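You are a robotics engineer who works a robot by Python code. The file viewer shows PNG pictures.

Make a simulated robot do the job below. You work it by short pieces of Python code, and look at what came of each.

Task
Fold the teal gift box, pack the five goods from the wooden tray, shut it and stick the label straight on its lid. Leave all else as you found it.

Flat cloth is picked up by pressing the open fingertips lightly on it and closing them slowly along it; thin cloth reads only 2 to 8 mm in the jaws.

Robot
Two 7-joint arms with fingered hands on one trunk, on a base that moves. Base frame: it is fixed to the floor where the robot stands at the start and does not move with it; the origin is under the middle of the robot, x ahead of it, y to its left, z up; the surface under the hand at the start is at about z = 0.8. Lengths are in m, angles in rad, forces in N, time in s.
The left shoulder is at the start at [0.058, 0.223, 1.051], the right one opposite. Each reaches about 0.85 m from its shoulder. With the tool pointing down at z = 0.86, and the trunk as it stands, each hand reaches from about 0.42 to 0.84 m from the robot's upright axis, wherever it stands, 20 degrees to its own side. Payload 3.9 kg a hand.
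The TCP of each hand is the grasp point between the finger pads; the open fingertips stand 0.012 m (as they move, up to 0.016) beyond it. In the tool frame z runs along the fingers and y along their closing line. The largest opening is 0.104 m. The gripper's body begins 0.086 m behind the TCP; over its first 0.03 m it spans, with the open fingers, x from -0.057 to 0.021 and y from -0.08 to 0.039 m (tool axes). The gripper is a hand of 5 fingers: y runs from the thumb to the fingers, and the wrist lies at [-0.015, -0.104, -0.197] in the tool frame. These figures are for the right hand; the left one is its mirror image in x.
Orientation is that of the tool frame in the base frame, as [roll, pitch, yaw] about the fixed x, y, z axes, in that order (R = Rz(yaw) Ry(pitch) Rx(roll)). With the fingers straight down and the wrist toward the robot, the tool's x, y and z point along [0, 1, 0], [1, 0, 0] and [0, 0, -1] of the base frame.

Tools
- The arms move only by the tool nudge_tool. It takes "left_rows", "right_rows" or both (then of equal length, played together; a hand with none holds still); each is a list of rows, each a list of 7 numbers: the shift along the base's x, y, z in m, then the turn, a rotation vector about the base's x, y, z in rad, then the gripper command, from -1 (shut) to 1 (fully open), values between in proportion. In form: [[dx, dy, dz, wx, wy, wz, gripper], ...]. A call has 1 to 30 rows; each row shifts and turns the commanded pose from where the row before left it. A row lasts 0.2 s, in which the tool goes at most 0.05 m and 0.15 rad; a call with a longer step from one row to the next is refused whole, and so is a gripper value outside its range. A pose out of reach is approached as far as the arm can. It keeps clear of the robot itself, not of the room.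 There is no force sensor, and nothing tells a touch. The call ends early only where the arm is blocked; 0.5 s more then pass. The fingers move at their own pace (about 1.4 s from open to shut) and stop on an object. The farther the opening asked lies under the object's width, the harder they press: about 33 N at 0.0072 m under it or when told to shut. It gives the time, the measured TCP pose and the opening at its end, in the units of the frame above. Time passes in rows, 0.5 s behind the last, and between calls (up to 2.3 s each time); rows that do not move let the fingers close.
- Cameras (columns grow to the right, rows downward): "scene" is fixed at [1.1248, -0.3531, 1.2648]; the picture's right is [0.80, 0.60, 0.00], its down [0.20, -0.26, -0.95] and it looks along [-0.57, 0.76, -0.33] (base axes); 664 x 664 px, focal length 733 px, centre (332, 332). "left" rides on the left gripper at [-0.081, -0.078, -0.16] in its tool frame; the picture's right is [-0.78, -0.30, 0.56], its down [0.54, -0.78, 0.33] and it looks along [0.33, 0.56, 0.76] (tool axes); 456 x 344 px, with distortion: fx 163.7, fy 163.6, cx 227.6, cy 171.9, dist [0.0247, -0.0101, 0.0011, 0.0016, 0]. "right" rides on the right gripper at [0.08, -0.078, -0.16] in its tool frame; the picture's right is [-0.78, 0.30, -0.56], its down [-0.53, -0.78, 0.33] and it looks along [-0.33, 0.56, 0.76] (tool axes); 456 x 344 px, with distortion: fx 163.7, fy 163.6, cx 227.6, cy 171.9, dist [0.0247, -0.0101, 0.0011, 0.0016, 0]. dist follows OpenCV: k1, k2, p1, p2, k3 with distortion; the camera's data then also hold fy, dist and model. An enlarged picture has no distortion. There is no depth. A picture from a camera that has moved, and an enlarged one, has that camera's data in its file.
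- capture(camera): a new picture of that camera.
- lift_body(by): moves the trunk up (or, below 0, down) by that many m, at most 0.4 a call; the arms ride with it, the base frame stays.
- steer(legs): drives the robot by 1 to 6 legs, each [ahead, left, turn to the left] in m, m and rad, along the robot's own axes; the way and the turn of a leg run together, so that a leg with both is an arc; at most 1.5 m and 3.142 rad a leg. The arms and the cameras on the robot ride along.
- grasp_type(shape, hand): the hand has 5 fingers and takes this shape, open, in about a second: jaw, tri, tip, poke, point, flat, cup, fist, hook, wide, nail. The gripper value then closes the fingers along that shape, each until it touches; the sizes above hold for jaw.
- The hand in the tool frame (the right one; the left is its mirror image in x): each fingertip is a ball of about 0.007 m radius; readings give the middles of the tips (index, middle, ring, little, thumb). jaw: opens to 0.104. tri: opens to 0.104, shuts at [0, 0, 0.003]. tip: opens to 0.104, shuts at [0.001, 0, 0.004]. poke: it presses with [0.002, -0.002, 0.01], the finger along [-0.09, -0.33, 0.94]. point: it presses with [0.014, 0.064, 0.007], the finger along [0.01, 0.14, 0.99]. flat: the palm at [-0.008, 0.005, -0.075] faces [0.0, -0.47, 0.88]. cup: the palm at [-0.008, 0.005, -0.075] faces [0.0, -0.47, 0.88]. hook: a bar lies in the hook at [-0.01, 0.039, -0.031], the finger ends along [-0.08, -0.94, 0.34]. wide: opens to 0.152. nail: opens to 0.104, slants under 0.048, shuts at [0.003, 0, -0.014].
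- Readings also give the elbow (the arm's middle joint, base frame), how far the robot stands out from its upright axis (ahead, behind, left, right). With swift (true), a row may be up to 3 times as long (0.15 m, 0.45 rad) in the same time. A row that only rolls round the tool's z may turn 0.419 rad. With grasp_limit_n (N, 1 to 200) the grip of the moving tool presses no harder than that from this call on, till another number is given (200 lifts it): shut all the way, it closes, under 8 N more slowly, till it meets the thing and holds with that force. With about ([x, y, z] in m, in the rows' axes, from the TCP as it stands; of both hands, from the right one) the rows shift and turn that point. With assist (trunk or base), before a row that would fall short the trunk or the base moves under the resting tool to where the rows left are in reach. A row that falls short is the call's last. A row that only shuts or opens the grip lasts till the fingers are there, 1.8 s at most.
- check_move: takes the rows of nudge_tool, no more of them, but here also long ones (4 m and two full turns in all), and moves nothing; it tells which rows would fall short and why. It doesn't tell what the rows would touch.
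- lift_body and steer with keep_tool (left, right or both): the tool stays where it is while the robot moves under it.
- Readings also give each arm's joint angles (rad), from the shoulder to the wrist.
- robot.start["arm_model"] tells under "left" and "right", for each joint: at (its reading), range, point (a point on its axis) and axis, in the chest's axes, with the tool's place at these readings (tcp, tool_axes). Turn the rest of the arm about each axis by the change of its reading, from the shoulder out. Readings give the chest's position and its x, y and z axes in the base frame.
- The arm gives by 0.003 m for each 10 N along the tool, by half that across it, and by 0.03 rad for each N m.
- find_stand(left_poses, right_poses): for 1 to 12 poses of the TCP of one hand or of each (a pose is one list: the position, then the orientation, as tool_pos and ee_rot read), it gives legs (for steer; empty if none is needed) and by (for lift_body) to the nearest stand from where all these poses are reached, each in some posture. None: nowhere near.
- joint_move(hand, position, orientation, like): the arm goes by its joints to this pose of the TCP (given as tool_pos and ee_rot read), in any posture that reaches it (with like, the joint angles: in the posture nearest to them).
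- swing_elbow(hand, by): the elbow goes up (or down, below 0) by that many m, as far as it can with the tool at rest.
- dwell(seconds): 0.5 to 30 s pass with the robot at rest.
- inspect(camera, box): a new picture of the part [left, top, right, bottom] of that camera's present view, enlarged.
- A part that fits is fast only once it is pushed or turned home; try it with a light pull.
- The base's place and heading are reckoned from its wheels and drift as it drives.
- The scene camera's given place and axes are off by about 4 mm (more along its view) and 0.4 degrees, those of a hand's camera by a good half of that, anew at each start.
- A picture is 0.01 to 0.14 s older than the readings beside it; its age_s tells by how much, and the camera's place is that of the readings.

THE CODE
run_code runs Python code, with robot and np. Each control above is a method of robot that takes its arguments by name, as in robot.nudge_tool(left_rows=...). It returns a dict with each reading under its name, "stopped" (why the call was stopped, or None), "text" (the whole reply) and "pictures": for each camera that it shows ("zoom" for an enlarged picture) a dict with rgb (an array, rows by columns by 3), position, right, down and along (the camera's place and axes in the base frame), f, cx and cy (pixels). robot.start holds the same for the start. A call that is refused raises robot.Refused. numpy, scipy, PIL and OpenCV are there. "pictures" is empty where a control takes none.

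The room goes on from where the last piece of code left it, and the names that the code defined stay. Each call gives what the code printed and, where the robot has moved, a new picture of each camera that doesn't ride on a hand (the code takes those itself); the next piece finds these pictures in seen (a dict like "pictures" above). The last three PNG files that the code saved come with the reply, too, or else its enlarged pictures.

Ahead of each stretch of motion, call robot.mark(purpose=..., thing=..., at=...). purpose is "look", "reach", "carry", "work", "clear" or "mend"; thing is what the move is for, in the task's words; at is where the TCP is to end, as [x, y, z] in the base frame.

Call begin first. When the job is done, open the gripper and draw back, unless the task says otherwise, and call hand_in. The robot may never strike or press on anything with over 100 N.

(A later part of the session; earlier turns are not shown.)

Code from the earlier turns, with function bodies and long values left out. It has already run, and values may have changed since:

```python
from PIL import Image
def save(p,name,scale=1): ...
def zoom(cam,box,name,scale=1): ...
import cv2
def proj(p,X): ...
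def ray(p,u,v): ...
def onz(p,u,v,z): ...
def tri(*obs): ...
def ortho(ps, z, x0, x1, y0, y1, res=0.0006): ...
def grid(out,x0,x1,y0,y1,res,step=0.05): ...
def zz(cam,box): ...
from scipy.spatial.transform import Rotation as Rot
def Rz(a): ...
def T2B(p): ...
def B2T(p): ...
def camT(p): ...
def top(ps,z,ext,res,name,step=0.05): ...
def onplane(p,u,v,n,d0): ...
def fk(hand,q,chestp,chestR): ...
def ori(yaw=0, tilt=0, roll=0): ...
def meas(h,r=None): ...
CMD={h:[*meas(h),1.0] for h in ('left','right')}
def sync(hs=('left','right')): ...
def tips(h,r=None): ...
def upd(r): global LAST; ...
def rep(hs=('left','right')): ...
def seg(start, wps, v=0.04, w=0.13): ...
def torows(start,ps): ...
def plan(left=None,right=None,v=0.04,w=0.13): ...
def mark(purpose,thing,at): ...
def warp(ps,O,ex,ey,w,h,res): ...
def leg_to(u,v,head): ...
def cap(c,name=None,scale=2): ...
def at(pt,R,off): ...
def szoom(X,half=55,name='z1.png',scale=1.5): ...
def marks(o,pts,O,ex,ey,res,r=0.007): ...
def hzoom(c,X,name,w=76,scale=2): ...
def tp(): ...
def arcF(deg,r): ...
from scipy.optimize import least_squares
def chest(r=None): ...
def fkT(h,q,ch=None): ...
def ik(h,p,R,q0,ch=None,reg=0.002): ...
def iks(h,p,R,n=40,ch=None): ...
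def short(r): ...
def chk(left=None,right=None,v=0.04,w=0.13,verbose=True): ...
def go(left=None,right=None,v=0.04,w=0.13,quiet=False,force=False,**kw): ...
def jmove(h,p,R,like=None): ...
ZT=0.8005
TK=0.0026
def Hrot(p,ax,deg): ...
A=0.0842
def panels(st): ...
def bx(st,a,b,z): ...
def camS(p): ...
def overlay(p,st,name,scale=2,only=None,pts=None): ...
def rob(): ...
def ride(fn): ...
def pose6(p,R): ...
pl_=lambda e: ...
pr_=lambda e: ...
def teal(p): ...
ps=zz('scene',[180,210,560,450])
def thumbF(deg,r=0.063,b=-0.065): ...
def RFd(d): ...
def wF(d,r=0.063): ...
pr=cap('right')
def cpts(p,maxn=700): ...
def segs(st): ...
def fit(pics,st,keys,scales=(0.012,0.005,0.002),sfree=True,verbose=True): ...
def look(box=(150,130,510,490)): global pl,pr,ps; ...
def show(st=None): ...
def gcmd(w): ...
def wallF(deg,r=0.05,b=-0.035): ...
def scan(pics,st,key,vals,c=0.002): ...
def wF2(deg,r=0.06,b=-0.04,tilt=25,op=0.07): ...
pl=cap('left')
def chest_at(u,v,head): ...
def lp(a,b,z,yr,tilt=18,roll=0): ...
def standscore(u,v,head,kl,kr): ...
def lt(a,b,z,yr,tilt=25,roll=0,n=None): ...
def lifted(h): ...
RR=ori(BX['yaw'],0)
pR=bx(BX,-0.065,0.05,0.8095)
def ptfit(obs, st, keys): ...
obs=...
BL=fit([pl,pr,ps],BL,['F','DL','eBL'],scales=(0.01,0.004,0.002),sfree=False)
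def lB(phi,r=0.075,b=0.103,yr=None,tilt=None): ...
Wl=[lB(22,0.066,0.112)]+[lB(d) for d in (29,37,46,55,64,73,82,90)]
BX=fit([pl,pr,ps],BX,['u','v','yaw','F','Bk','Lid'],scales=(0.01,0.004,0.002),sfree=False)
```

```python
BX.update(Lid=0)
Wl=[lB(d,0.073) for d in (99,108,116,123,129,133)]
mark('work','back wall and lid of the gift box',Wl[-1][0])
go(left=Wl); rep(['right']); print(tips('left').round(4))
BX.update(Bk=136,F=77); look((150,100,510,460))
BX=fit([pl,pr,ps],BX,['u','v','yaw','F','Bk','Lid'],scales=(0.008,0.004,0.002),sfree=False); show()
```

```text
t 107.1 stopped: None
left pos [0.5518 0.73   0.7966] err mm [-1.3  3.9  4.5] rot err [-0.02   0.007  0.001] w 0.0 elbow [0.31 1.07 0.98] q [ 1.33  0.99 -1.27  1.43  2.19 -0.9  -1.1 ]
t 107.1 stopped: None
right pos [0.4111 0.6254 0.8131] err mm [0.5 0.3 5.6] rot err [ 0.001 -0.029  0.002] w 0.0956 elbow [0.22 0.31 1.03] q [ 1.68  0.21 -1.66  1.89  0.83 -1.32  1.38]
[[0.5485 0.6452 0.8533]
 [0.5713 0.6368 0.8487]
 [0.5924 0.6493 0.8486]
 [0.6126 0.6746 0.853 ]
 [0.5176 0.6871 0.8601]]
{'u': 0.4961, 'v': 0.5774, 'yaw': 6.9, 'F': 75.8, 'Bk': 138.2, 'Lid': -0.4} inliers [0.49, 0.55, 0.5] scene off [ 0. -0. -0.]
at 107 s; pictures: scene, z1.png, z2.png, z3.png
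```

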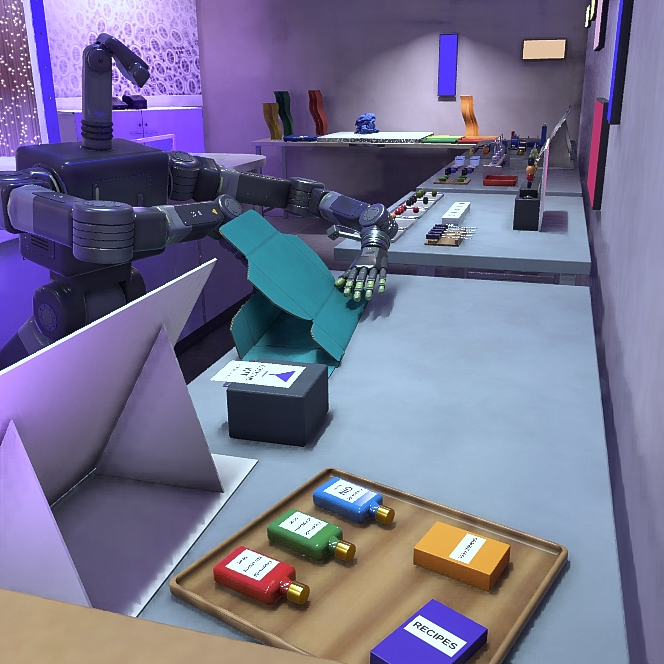

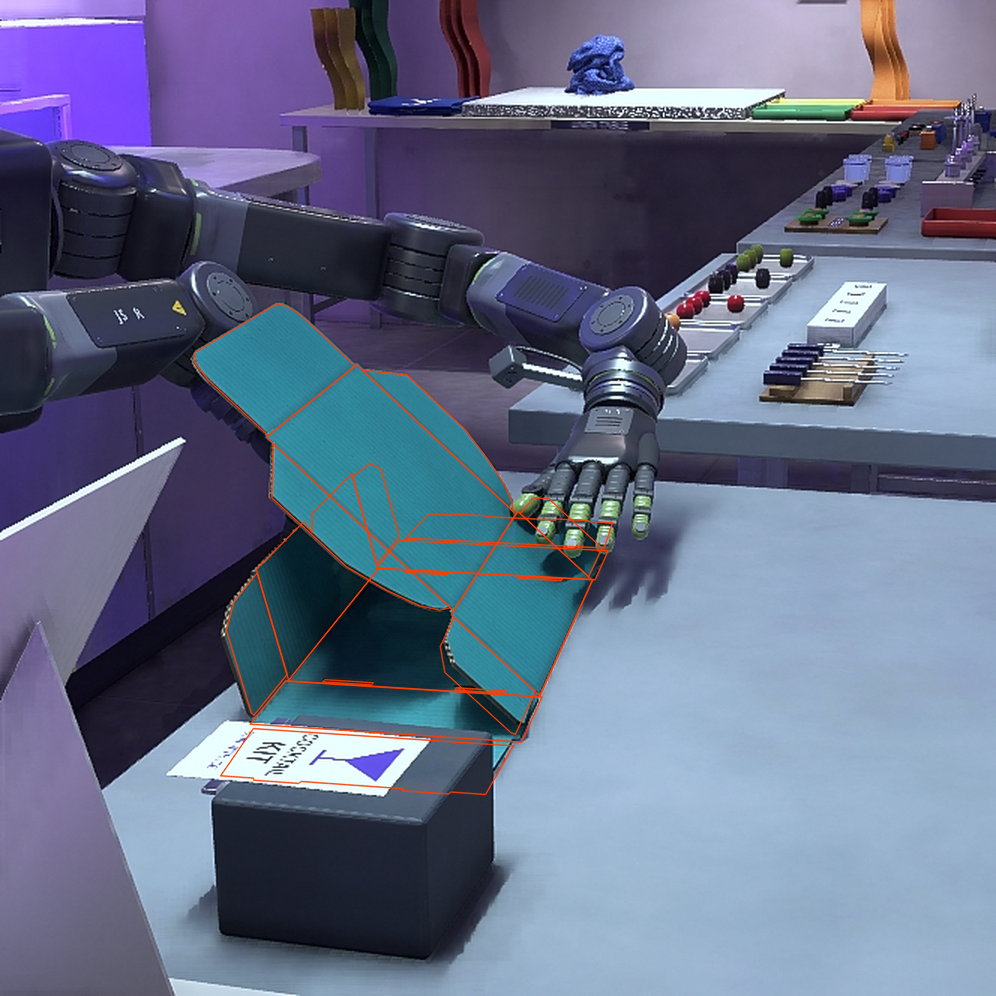

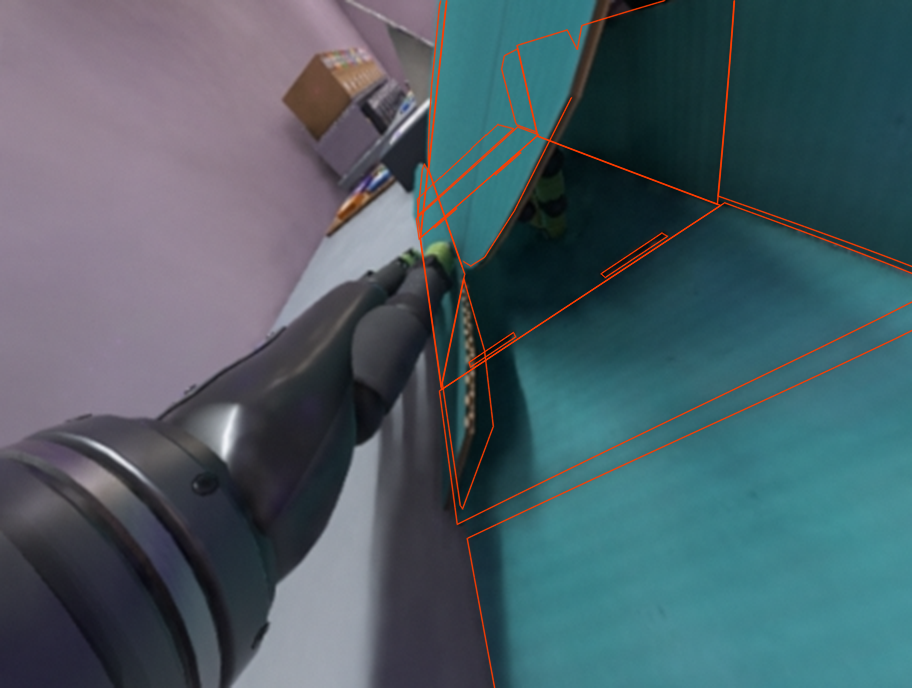

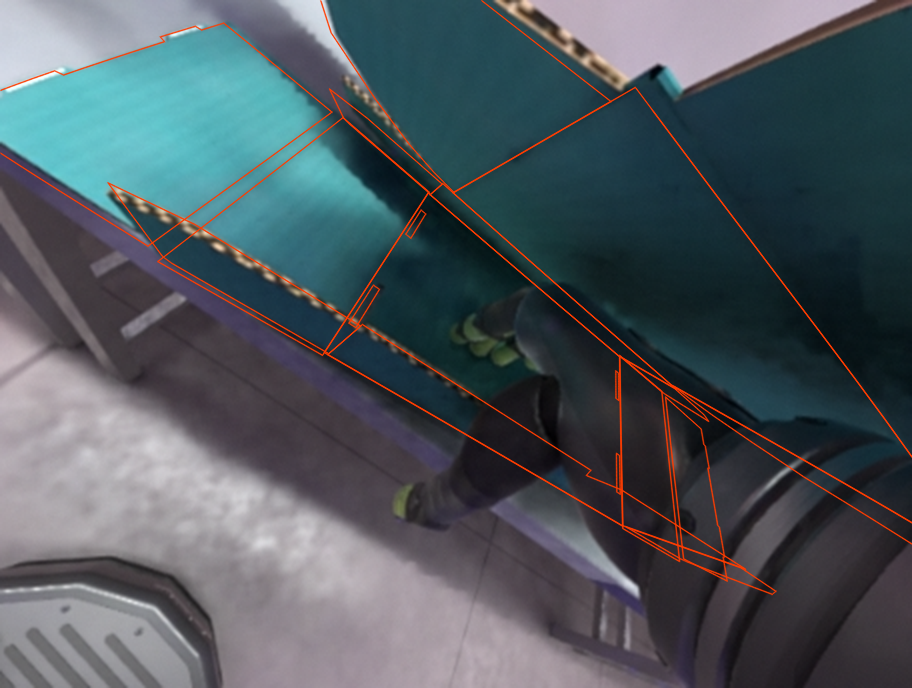

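```python
Wl=[lB(134,0.073),lB(134,0.073)]+[lB(d,0.073) for d in (120,102,84,68,56)]
mark('clear','back wall and lid of the gift box',Wl[-1][0])
go(left=Wl); rep(['right']); print(tips('left').round(4))
BX.update(Bk=73,F=76); look((170,60,530,420))
BX['Bk']=scan([pl,pr,ps],BX,'Bk',np.arange(55,100,1.))
BX=fit([pl,pr,ps],BX,['u','v','yaw','F','Bk','Lid','eBL','eBR'],scales=(0.005,0.002),sfree=False); show()
```

```text
t 109.2 stopped: None
left pos [0.6435 0.7277 0.7982] err mm [-2.8  0.3  3.9] rot err [-0.001 -0.    -0.004] w 0.0 elbow [0.35 0.98 0.97] q [ 1.38  0.68 -1.17  0.75  2.34 -1.22 -1.48]
t 109.2 stopped: None
right pos [0.4104 0.6256 0.8118] err mm [-0.2  0.5  4.3] rot err [ 0.001 -0.029  0.002] w 0.0952 elbow [0.23 0.3  1.03] q [ 1.69  0.21 -1.65  1.89  0.83 -1.33  1.38]
[[0.6355 0.6506 0.8646]
 [0.658  0.6407 0.8615]
 [0.6796 0.6522 0.8603]
 [0.7009 0.677  0.862 ]
 [0.6051 0.6954 0.8651]]
Bk [(70.0, 370), (70.0, 80), (70.0, 99)] all 70.0
{'u': 0.4966, 'v': 0.5757, 'yaw': 6.9, 'F': 76.3, 'Bk': 70.6, 'Lid': -1.8, 'eBL': -1.2, 'eBR': -0.3} inliers [0.68, 0.63, 0.49] scene off [-0.1 -0.  -0.1]
at 109 s; pictures: scene, z1.png, z2.png, z3.png
```

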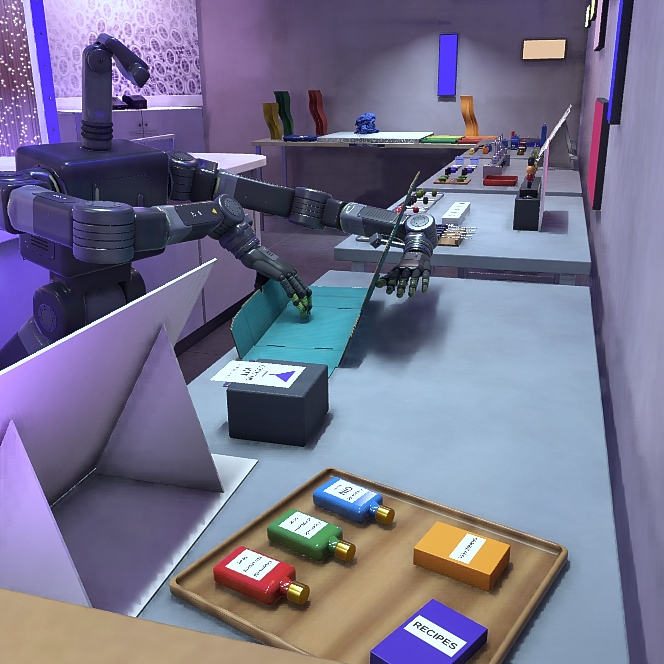

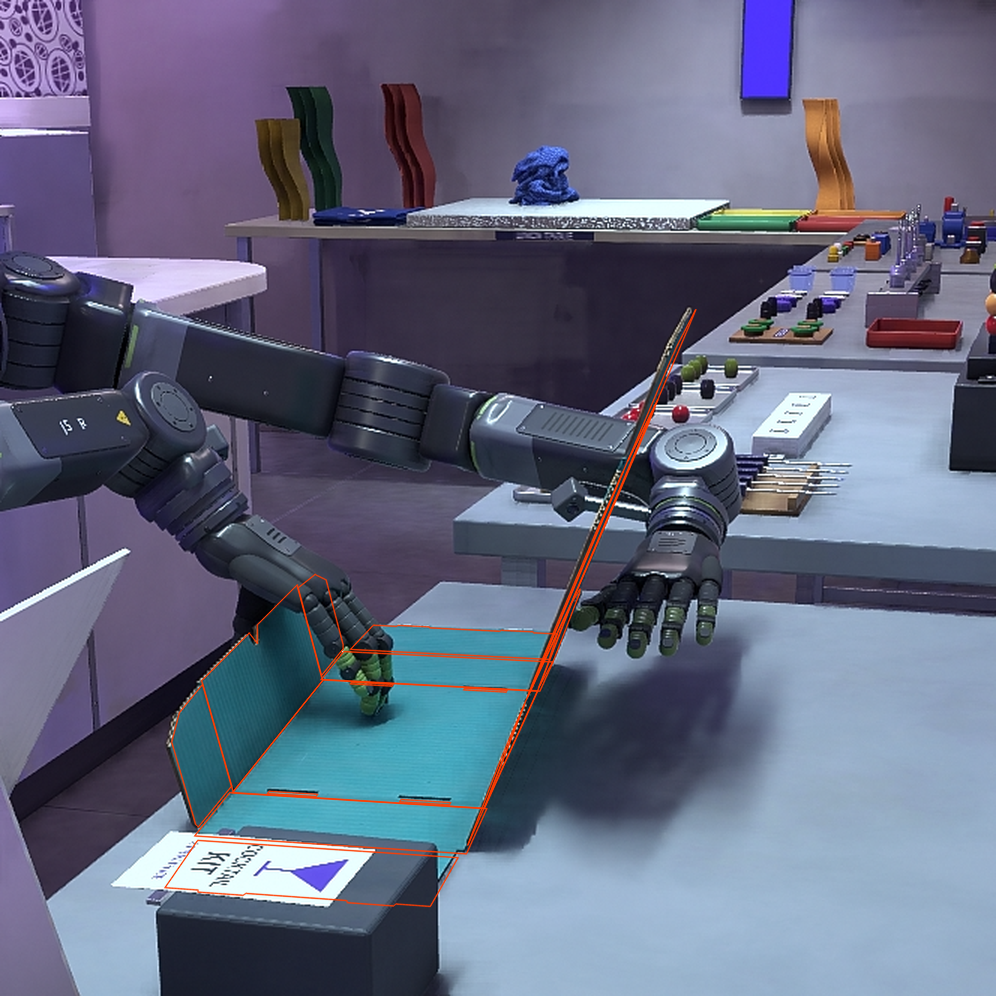

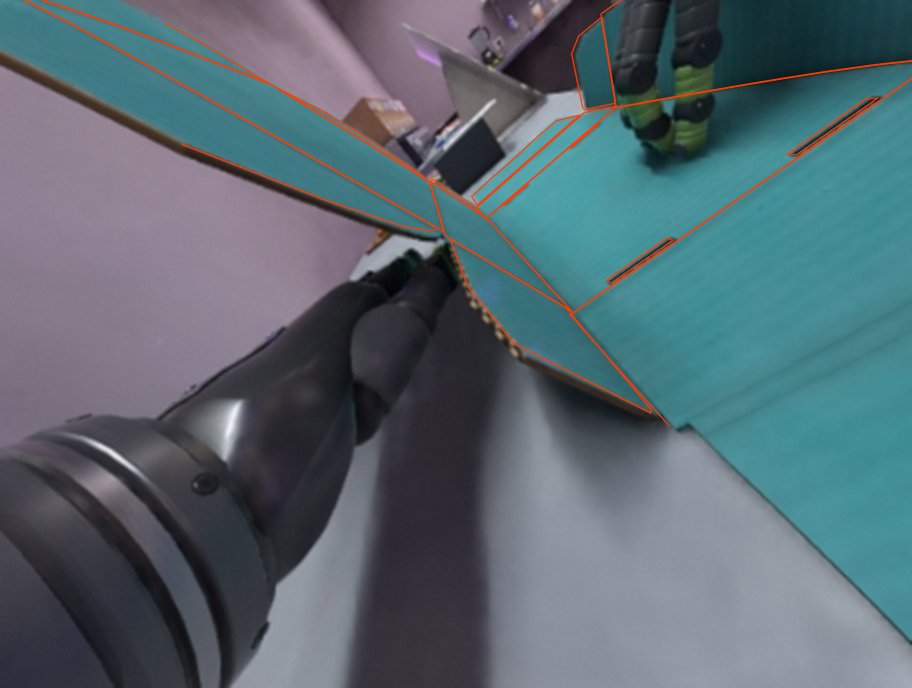

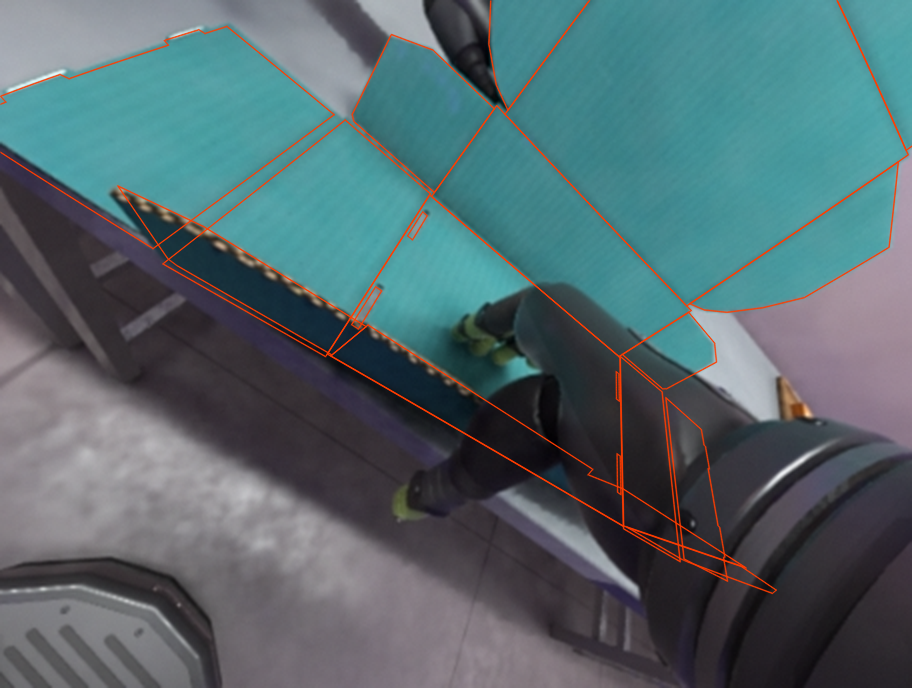

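```python
MCP=np.array([[0.012,0.030,-0.085],[-0.008,0.033,-0.087],[-0.026,0.030,-0.084],[-0.043,0.024,-0.079]])
def two(p0,p2,l1,l2,sgn=1):
    d=p2-p0; L_=np.linalg.norm(d); L_=min(L_,l1+l2-1e-5); e=d/np.linalg.norm(d); a=(l1*l1-l2*l2+L_*L_)/(2*L_); h=np.sqrt(max(l1*l1-a*a,0))
    n=np.array([0,e[2],-e[1]]); n/=np.linalg.norm(n); return p0+a*e+sgn*h*n
def handcaps(h,shape,g):
    C=[]
    if shape=='jaw':
        s=(g+1)/2; o=np.array([[0.006,0.059,0.003],[-0.011,0.059,0.004],[-0.028,0.06,0],[-0.043,0.057,-0.019],[0,-0.06,0.002]]); c=np.array([[0.006,0.007,0.004],[-0.011,0.007,0.004],[-0.027,0.008,0],[-0.042,0.01,-0.012],[0,-0.008,0.003]])
        T_=c+(o-c)*s; dl=np.array([-35,-50,-45,-20])+s*np.array([30,25,30,40]); td=35-38*s
    elif shape=='point':
        T_=np.array([[0.0135,0.063,0],[-0.01,-0.006,-0.057],[-0.024,-0.01,-0.063],[-0.037,-0.01,-0.067],[0.018,0.0305,-0.0277]]); dl=[12,-160,-160,-160]; td=90
    elif shape=='flat':
        T_=np.array([[0.0117,0.0954,-0.0258],[-0.0108,0.106,-0.02],[-0.033,0.096,-0.024],[-0.055,0.075,-0.035],[0.04,0.056,-0.047]]); dl=[45,45,45,45]; td=65
    for i in range(4):
        k=[1,1.05,1,0.85][i]; d=np.radians(dl[i]); dip=T_[i]-0.018*k*np.array([0,np.sin(d),np.cos(d)]); pip=two(MCP[i],dip,0.046*k,0.0275*k)
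        C+=[('f%d'%i,MCP[i],pip,0.0095),('f%d'%i,pip,dip,0.0082),('t%d'%i,dip,T_[i],0.007)]
        C+=[('palm',MCP[i],np.array([-0.015+(MCP[i][0]+0.015)*0.6,-0.04,-0.122]),0.014)]
    d=np.radians(td); ip=T_[4]-0.025*np.array([0,np.sin(d),np.cos(d)]); cm=np.array([0.004,-0.03,-0.094]); mc=two(cm,ip,0.043,0.034,-1)
    C+=[('thenar',cm,cm+(mc-cm)*0.7,0.017),('th',mc,ip,0.0105),('tt',ip,T_[4],0.0085)]
    C+=[('flange',np.array([-0.015,-0.055,-0.135]),np.array([-0.015,-0.08,-0.166]),0.036),('wrist',np.array([-0.015,-0.104,-0.197]),np.array([-0.015,-0.104,-0.1971]),0.055),('cam',np.array([0.088,-0.087,-0.172]),np.array([0.088,-0.087,-0.1721]),0.024),('cam',np.array([0.02,-0.075,-0.16]),np.array([0.08,-0.085,-0.17]),0.01)]
    N=[];Pp=[];Rr_=[]
    for n,a,b,r in C:
        m=max(1,int(np.linalg.norm(b-a)/0.004)+1)
        for t in np.linspace(0,1,m+1): N.append(n); Pp.append(a+(b-a)*t); Rr_.append(r)
    Pp=np.array(Pp); 
    if h=='left': Pp[:,0]*=-1
    return np.array(N),Pp,np.array(Rr_)
from matplotlib.path import Path as MPath
def pdist(X,poly):
    o=poly[0]; n=np.cross(poly[1]-o,poly[2]-o); n/=np.linalg.norm(n); e1=(poly[1]-o)/np.linalg.norm(poly[1]-o); e2=np.cross(n,e1)
    Q=np.c_[(poly-o)@e1,(poly-o)@e2]; Y=np.c_[(X-o)@e1,(X-o)@e2]; hgt=(X-o)@n
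    E=np.roll(Q,-1,0)-Q; t=np.clip(((Y[:,None]-Q)*E).sum(2)/(E*E).sum(1),0,1); d=np.linalg.norm(Y[:,None]-Q-t[...,None]*E,axis=2).min(1)
    d[MPath(Q).contains_points(Y)]=0; return np.hypot(d,hgt)
def spheres(h,shape,pose):
    N,Pp,Rr_=handcaps(h,shape,pose[2]); return N,Pp@pose[1].T+pose[0],Rr_
def gaps(sp,st,skip=(),only=None):
    N,X,Rr_=sp; out={}
    for n,poly in panels(st).items():
        if n.startswith('slot') or n in skip or (only and n not in only): continue
        d=pdist(X,poly)-Rr_-TK/2; i=d.argmin(); out[n]=(d[i],N[i])
    if not only:
        m=(X[:,0]>0.389-Rr_)&(X[:,1]<1.03+Rr_)
        if m.any():
            d=np.hypot(np.maximum(0.389-X[:,0],0),np.maximum(X[:,2]-ZT,0))-Rr_; d[~m]=1; out['table']=(d.min(),N[d.argmin()])
    return out
def sim(h,shape,poses,st,key,pan,other=None,rest=lambda m:0.54*m,lo=0.004,every=1,skip=()):
    st=dict(st); mx=st.get(key,0); r0=mx; prev=poses[0]
    for j,ps_ in enumerate(poses):
        for s in np.linspace(0,1,7)[1:]:
            pose=(prev[0]+(ps_[0]-prev[0])*s,Rot.from_rotvec(Rot.from_matrix(ps_[1]@prev[1].T).as_rotvec()*s).as_matrix()@prev[1],prev[2]+(ps_[2]-prev[2])*s)
            sp=spheres(h,shape,pose); g=lambda a:min(gaps(sp,{**st,key:a},only=pan).values())
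            a=st.get(key,0)
            while g(a)[0]<0 and a<185: a+=1.5
            mx=max(mx,a); 
            while a-1.5>=max(r0,rest(mx)) and g(a-1.5)[0]>=0: a-=1.5
            st[key]=a
        prev=ps_
        if j%every==0:
            G=gaps(sp,st,skip=tuple(pan)+tuple(skip)); bad={k:(round(v[0]*1000),str(v[1])) for k,v in G.items() if v[0]<lo}
            if other is not None:
                d=np.linalg.norm(sp[1][:,None]-other[1],axis=2)-sp[2][:,None]-other[2]
                if d.min()<0.02: bad['other']=(round(d.min()*1000),str(sp[0][d.min(1).argmin()]),str(other[0][d.min(0).argmin()]))
            print(j,key,round(a),g(a)[1],round(g(a)[0]*1000),bad)
    return st
# check the model on a picture
sp=spheres('right','jaw',(*meas('right'),gcmd(0.094))); sp2=spheres('left','flat',(*meas('left'),1))
def drawhand(p,sps,name,scale=1.5):
    im=np.array(Image.fromarray(np.asarray(p['rgb']).astype(np.uint8)).resize((int(p['rgb'].shape[1]*scale),int(p['rgb'].shape[0]*scale)),Image.LANCZOS)); q=camS(p)
    for N,X,Rr_ in sps:
        uv,z_=proj(q,X)
        for k in range(0,len(X),2):
            if z_[k]>0.03: cv2.circle(im,tuple(int(x) for x in uv[k]*scale),int(Rr_[k]*q['f']/z_[k]*scale),(255,200,0),1)
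    Image.fromarray(im).save(name)
drawhand(zz('scene',[200,190,340,330]),[sp,sp2],'z1.png')
```

```text
Traceback (most recent call last):
  File "code60", line 29, in <module>
    from matplotlib.path import Path as MPath
ModuleNotFoundError: No module named 'matplotlib'
at 109 s; pictures: none, as the robot has not moved
```

```python
def inpoly(Y,Q):
    Q2=np.roll(Q,-1,0); y=Y[:,1:2]; c=((Q[:,1]>y)!=(Q2[:,1]>y))&(Y[:,0:1]<(Q2[:,0]-Q[:,0])*(y-Q[:,1])/(Q2[:,1]-Q[:,1]+1e-12)+Q[:,0]); return c.sum(1)%2==1
def pdist(X,poly):
    o=poly[0]; n=np.cross(poly[1]-o,poly[2]-o); n/=np.linalg.norm(n); e1=(poly[1]-o)/np.linalg.norm(poly[1]-o); e2=np.cross(n,e1)
    Q=np.c_[(poly-o)@e1,(poly-o)@e2]; Y=np.c_[(X-o)@e1,(X-o)@e2]; hgt=(X-o)@n
    E=np.roll(Q,-1,0)-Q; t=np.clip(((Y[:,None]-Q)*E).sum(2)/(E*E).sum(1),0,1); d=np.linalg.norm(Y[:,None]-Q-t[...,None]*E,axis=2).min(1)
    d[inpoly(Y,Q)]=0; return np.hypot(d,hgt)
def spheres(h,shape,pose):
    N,Pp,Rr_=handcaps(h,shape,pose[2]); return N,Pp@pose[1].T+pose[0],Rr_
def gaps(sp,st,skip=(),only=None):
    N,X,Rr_=sp; out={}
    for n,poly in panels(st).items():
        if n.startswith('slot') or n in skip or (only and n not in only): continue
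        d=pdist(X,poly)-Rr_-TK/2; i=d.argmin(); out[n]=(d[i],N[i])
    if not only:
        d=np.hypot(np.hypot(np.maximum(0.389-X[:,0],0),np.maximum(X[:,1]-1.03,0)),np.maximum(X[:,2]-ZT,0))-Rr_; out['table']=(d.min(),N[d.argmin()])
    return out
def lerp(a,b,s): return (a[0]+(b[0]-a[0])*s,Rot.from_rotvec(Rot.from_matrix(b[1]@a[1].T).as_rotvec()*s).as_matrix()@a[1],a[2]+(b[2]-a[2])*s)
def sim(h,shape,poses,st,key,pan,other=None,rest=lambda m:0.54*m,lo=0.004,every=1,skip=()):
    st=dict(st); mx=st.get(key,0); r0=mx; prev=poses[0]
    for j,ps_ in enumerate(poses):
        n=max(1,int(np.linalg.norm(ps_[0]-prev[0])/0.004))
        for s in np.linspace(0,1,n+1)[1:]:
            sp=spheres(h,shape,lerp(prev,ps_,s)); g=lambda a:min(gaps(sp,{**st,key:a},only=pan).values())
            a=st.get(key,0)
            while g(a)[0]<0 and a<185: a+=2
            mx=max(mx,a)
            while a-2>=max(r0,rest(mx)) and g(a-2)[0]>=0: a-=2
            st[key]=a
        prev=ps_
        if j%every==0:
            G=gaps(sp,st,skip=tuple(pan)+tuple(skip)); bad={k:(round(v[0]*1000),str(v[1])) for k,v in G.items() if v[0]<lo}
            if other is not None:
                d=np.linalg.norm(sp[1][:,None]-other[1],axis=2)-sp[2][:,None]-other[2]
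                if d.min()<0.02: bad['other']=(round(d.min()*1000),str(sp[0][d.min(1).argmin()]),str(other[0][d.min(0).argmin()]))
            print(j,key,round(a),g(a)[1],round(g(a)[0]*1000),bad)
    return st
sp=spheres('right','jaw',(*meas('right'),gcmd(0.094))); sp2=spheres('left','flat',(*meas('left'),1))
def drawhand(p,sps,name,scale=1.5):
    im=np.array(Image.fromarray(np.asarray(p['rgb']).astype(np.uint8)).resize((int(p['rgb'].shape[1]*scale),int(p['rgb'].shape[0]*scale)),Image.LANCZOS)); q=camS(p)
    for N,X,Rr_ in sps:
        uv,z_=proj(q,X)
        for k in range(0,len(X),2):
            if z_[k]>0.03: cv2.circle(im,tuple(int(x) for x in uv[k]*scale),int(Rr_[k]*q['f']/z_[k]*scale),(255,200,0),1)
    Image.fromarray(im).save(name)
drawhand(zz('scene',[200,190,340,330]),[sp],'z1.png')
```

```text
at 109 s; pictures: z1.png
```

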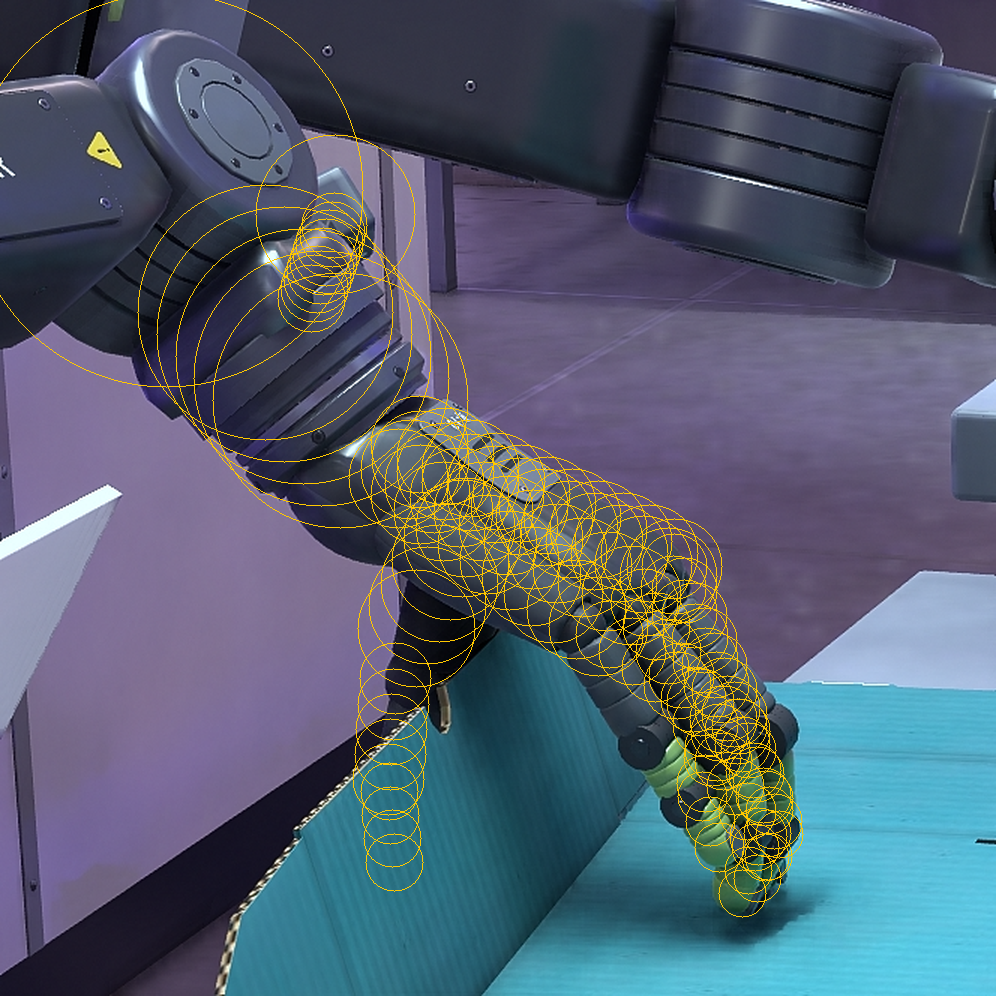

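```python
MCP=MCP+[0,-0.005,0]
BX.update(eBL=0,eBR=0,Lid=-1)
def hp(a,b,z,yr,tilt,g=-1,roll=0,st=None):
    st=st or BX; return (bx(st,a,b,z),ori(st['yaw']+yr,tilt,roll),g)
holdR=hp(-0.005,-0.055,0.807,55,0,1); oth=spheres('right','jaw',holdR); print({k:(round(v[0]*1000),str(v[1])) for k,v in gaps(oth,BX).items() if v[0]<0.02})
EB=[hp(*x) for x in [(0.125,0.195,0.835,-90,35),(0.10,0.192,0.835,-90,35),(0.075,0.185,0.837,-90,35),(0.05,0.175,0.84,-90,35),(0.025,0.16,0.843,-90,35),(0.008,0.14,0.845,-90,35),(0.003,0.115,0.845,-90,35),(0.008,0.09,0.843,-90,35),(0.022,0.073,0.84,-90,35),(0.035,0.066,0.84,-90,35),(0.045,0.063,0.84,-90,35)]]
s1=sim('left','jaw',EB,BX,'eBL',['earBL'],oth)
print()
EF=[hp(*x) for x in [(-0.155,0.195,0.84,-90,35),(-0.13,0.19,0.84,-90,35),(-0.10,0.18,0.84,-90,35),(-0.07,0.168,0.84,-90,35),(-0.045,0.15,0.843,-90,35),(-0.033,0.125,0.845,-90,35),(-0.035,0.10,0.845,-90,35),(-0.045,0.08,0.843,-90,35),(-0.058,0.07,0.84,-90,35),(-0.066,0.067,0.84,-90,35)]]
s2=sim('left','jaw',EF,{**BX,'eBL':85},'eFL',['earFL'],oth)
```

```text
{'base': (-7, 't1'), 'back': (20, 't3'), 'outR': (16, 'tt'), 'table': (-4, 't1')}
0 eBL 0 f0 2 {}
1 eBL 22 f0 1 {}
2 eBL 44 f0 2 {}
3 eBL 64 f0 1 {}
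4 eBL 82 f1 1 {}
5 eBL 98 f1 2 {}
6 eBL 116 f2 3 {}
7 eBL 136 t3 1 {}
8 eBL 154 t3 0 {}
9 eBL 166 t3 0 {}
10 eBL 176 t3 2 {}

0 eFL 0 f3 4 {}
1 eFL 20 f3 0 {}
2 eFL 48 f3 1 {}
3 eFL 70 f2 1 {}
4 eFL 90 f1 0 {}
5 eFL 110 t0 0 {}
6 eFL 132 t0 0 {}
7 eFL 150 t0 0 {}
8 eFL 164 t0 1 {}
9 eFL 170 t0 1 {}
at 109 s; pictures: none, as the robot has not moved
```

```python
CMD['left'][0]=CMD['left'][0]+[-0.002,0.001,0.004]
outL=hp(0.14,0.29,0.855,-88,28,1)
upR=hp(-0.005,-0.055,0.85,55,0,1)
c=CMD['right'][0].copy()
Wr=[(c+[0,0,0.03],None,None,1),(c+[0,-0.01,0.085],None,1,2),hp(-0.015,-0.045,0.90,45,0,1)+(6,),upR+(2,)]
Wl=[(CMD['left'][0]+Rz(np.radians(BX['yaw']))@[0.008,0.06,0.005],None,None,2),outL+(5,)]
mark('reach','rear left ear of the gift box',EB[0][0])
go(Wl,Wr)
r=upd(robot.grasp_type(shape='jaw',hand='left')); sync(); CMD['left'][2]=1
go(left=[hp(0.14,0.25,0.85,-90,32,-0.4)+(4,),hp(0.135,0.20,0.838,-90,35,-0.97)+(4,),hp(0.125,0.195,0.835,-90,35,-0.97)+(1,),hp(0.094,0.195,0.835,-90,35,-0.97)+(4,)]); tp()
BX.update(u=0.489,yaw=10); look((170,60,530,420))
BX=fit([pl,pr,ps],BX,['u','v','yaw','F','Bk','eBL'],scales=(0.008,0.004,0.002),sfree=False); show()
```

```text
t 112.0 stopped: None
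left pos [0.5994 0.8826 0.8531] err mm [-1.2  2.1 -1.9] rot err [0.    0.005 0.001] w 0.0 elbow [0.28 1.1  0.99] q [ 1.28  1.12 -1.06  1.06  2.47 -1.26 -1.44]
right pos [0.4984 0.5203 0.8458] err mm [ 0.1 -0.2 -4.2] rot err [ 0.007 -0.001  0.   ] w 0.1011 elbow [0.2  0.26 1.01] q [ 1.6   0.36 -1.36  1.29  1.71 -1.11 -0.52]
t 116.0 stopped: None
left pos [0.5672 0.7795 0.8353] err mm [ 0.8 -1.1  0.3] rot err [ 0.002 -0.007 -0.005] w 0.0 elbow [0.28 1.1  0.96] q [ 1.1   1.08 -0.98  1.34  2.51 -1.   -1.43]
left idx [-0.0077, 0.0043, 0.0038] thumb [0.0002, 0.0014, 0.0] | world [0.5602 0.773  0.8346] [0.5675 0.7784 0.8361]
right idx [0.006, 0.059, 0.002] thumb [-0.0001, -0.0596, 0.0019] | world [0.5209 0.575  0.844 ] [0.4704 0.4675 0.8435]
{'u': 0.4805, 'v': 0.5671, 'yaw': 14.6, 'F': 74.8, 'Bk': 59.3, 'eBL': 2.0} inliers [0.78, 0.57, 0.27] scene off [ 0.1 -0.  -0.1]
at 117 s; pictures: scene, z1.png, z2.png, z3.png
```

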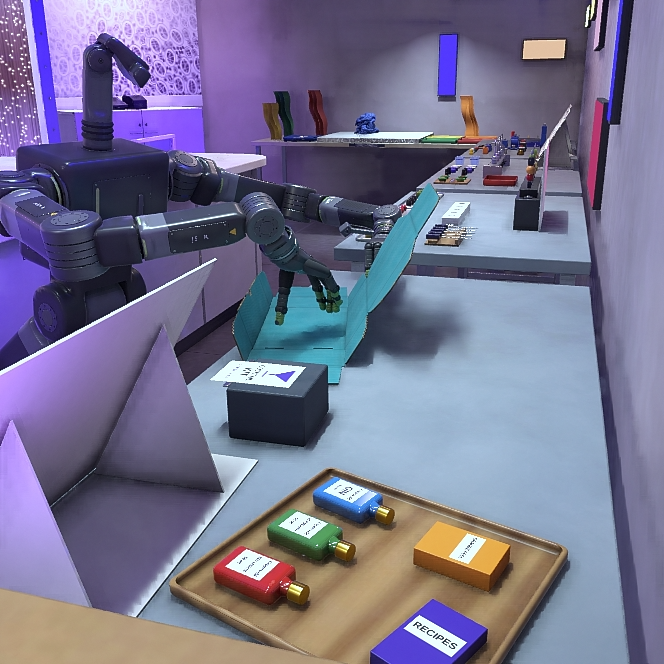

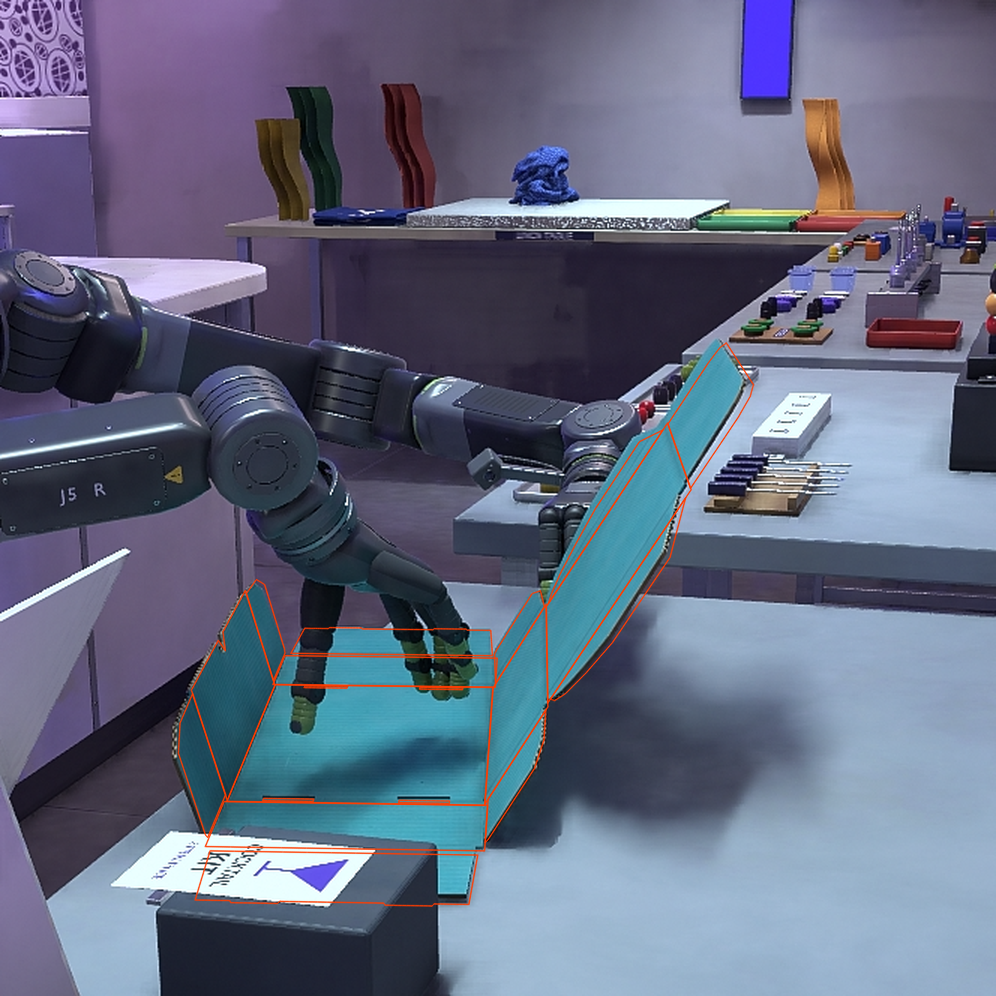

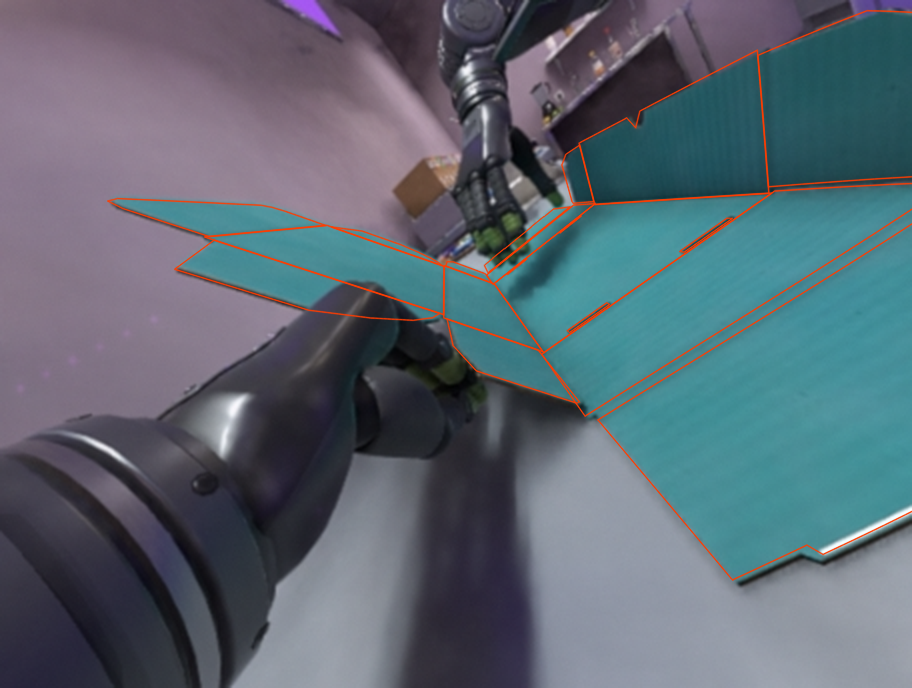

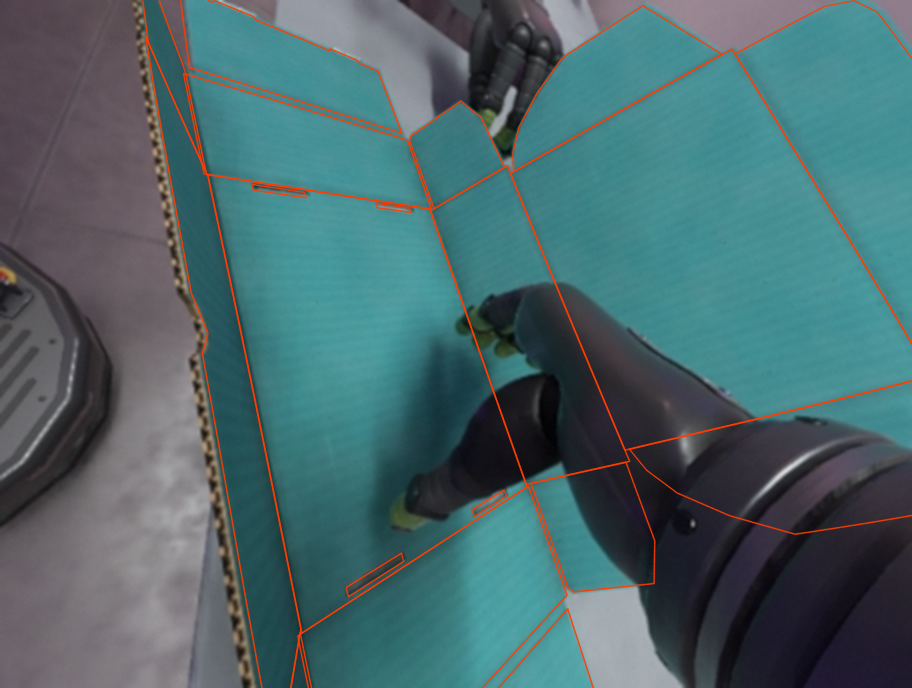

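```python
BX.update(eBL=0)
holdR=hp(-0.003,-0.055,0.805,48,0,1); oth=spheres('right','jaw',holdR)
def inbox(p,st=None):
    st=st or BX; return ((np.asarray(p)-[st['u'],st['v'],0])@Rz(np.radians(st['yaw']))).round(4)
print(inbox(CMD['left'][0]))
G=-0.97
EB=[tuple(CMD['left'])]+[hp(*x,G) for x in [(0.11,0.19,0.835,-92,35),(0.08,0.185,0.84,-90,35),(0.055,0.175,0.846,-90,35),(0.03,0.16,0.851,-90,35),(0.013,0.14,0.854,-90,35),(0.008,0.115,0.854,-90,35),(0.013,0.09,0.851,-90,35),(0.027,0.073,0.846,-90,35),(0.035,0.068,0.843,-90,35)]]
s1=sim('left','jaw',EB,BX,'eBL',['earBL'],oth)
s1=sim('left','jaw',EB[1:],{**BX,'Bk':72},'eBL',['earBL'],oth)
chk(left=[w+(1,) for w in EB[1:]],right=[holdR])
```

```text
[0.137  0.1849 0.835 ]
0 eBL 2 f0 1 {}
1 eBL 26 f0 1 {}
2 eBL 48 f0 1 {}
3 eBL 66 f0 1 {}
4 eBL 84 f1 2 {}
5 eBL 96 f2 1 {}
6 eBL 112 t2 0 {}
7 eBL 132 t3 2 {}
8 eBL 150 t3 2 {}
9 eBL 158 t3 2 {}
0 eBL 12 f0 0 {}
1 eBL 40 f0 1 {}
2 eBL 62 f0 0 {}
3 eBL 82 f1 1 {}
4 eBL 98 f1 1 {}
5 eBL 116 f2 1 {}
6 eBL 138 t3 1 {}
7 eBL 158 t3 1 {}
8 eBL 166 t3 1 {}
9 rows; every row is in reach
at 118 s; pictures: scene
```

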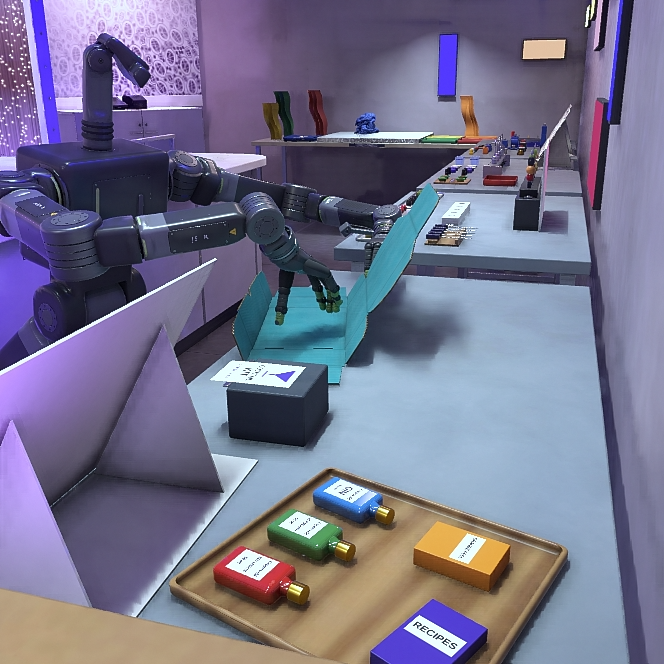

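```python
EB=[hp(*x,G) for x in [(0.11,0.19,0.832,-92,35),(0.08,0.185,0.832,-90,35),(0.055,0.175,0.833,-90,35),(0.03,0.16,0.833,-90,35),(0.013,0.14,0.832,-90,35),(0.008,0.115,0.83,-90,35),(0.012,0.09,0.826,-90,35),(0.023,0.072,0.822,-90,35),(0.032,0.066,0.82,-90,35)]]
s1=sim('left','jaw',[tuple(CMD['left'])]+EB,BX,'eBL',['earBL'],oth)
mark('reach','floor of the gift box',holdR[0])
go(right=[(holdR[0]+[0,0,0.014],holdR[1],1,2),holdR+(3,)]); print(tips('right').round(4))
mark('work','rear left ear of the gift box',EB[-1][0])
go(left=[w+(2,) for w in EB]); rep(['right'])
BX.update(eBL=150,Bk=55); look((170,60,530,420))
BX=fit([pl,pr,ps],BX,['u','v','yaw','F','Bk'],scales=(0.008,0.004,0.002),sfree=False); BX['eBL']=scan([pl,pr],BX,'eBL',np.arange(110,178,2.)); show()
```

```text
0 eBL 2 f0 1 {}
1 eBL 26 f0 1 {}
2 eBL 46 f0 0 {}
3 eBL 64 f0 1 {}
4 eBL 82 f1 1 {}
5 eBL 98 f1 0 {}
6 eBL 118 t2 2 {}
7 eBL 140 t3 2 {}
8 eBL 156 t3 0 {'base': (3, 'tt')}
9 eBL 166 t3 2 {'base': (1, 'tt'), 'table': (4, 'tt')}
t 119.7 stopped: None
right pos [0.4907 0.5137 0.8126] err mm [-0.8  0.5  7.6] rot err [ 0.012 -0.009 -0.004] w 0.1005 elbow [0.19 0.26 0.99] q [ 1.55  0.38 -1.39  1.31  1.7  -1.05 -0.56]
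[[0.5127 0.5687 0.8114]
 [0.5263 0.5606 0.8103]
 [0.5433 0.5545 0.8133]
 [0.5527 0.5414 0.8317]
 [0.4632 0.4608 0.8098]]
t 124.6 stopped: None
left pos [0.4954 0.6384 0.8211] err mm [ 0.6 -0.7  1.1] rot err [ 0.002 -0.004 -0.   ] w 0.0 elbow [0.29 1.09 0.96] q [ 1.19  1.03 -1.27  1.82  2.13 -0.34 -0.92]
t 124.6 stopped: None
right pos [0.4907 0.514  0.8122] err mm [-0.8  0.8  7.2] rot err [ 0.014 -0.009 -0.002] w 0.0968 elbow [0.2  0.26 1.  ] q [ 1.55  0.38 -1.39  1.31  1.7  -1.05 -0.56]
{'u': 0.4797, 'v': 0.569, 'yaw': 14.6, 'F': 74.0, 'Bk': 51.1} inliers [0.39, 0.45, 0.2] scene off [ 0.  -0.  -0.1]
eBL [(110.0, 2), (142.0, 7)] all 142.0
at 125 s; pictures: scene, z1.png, z2.png, z3.png
```

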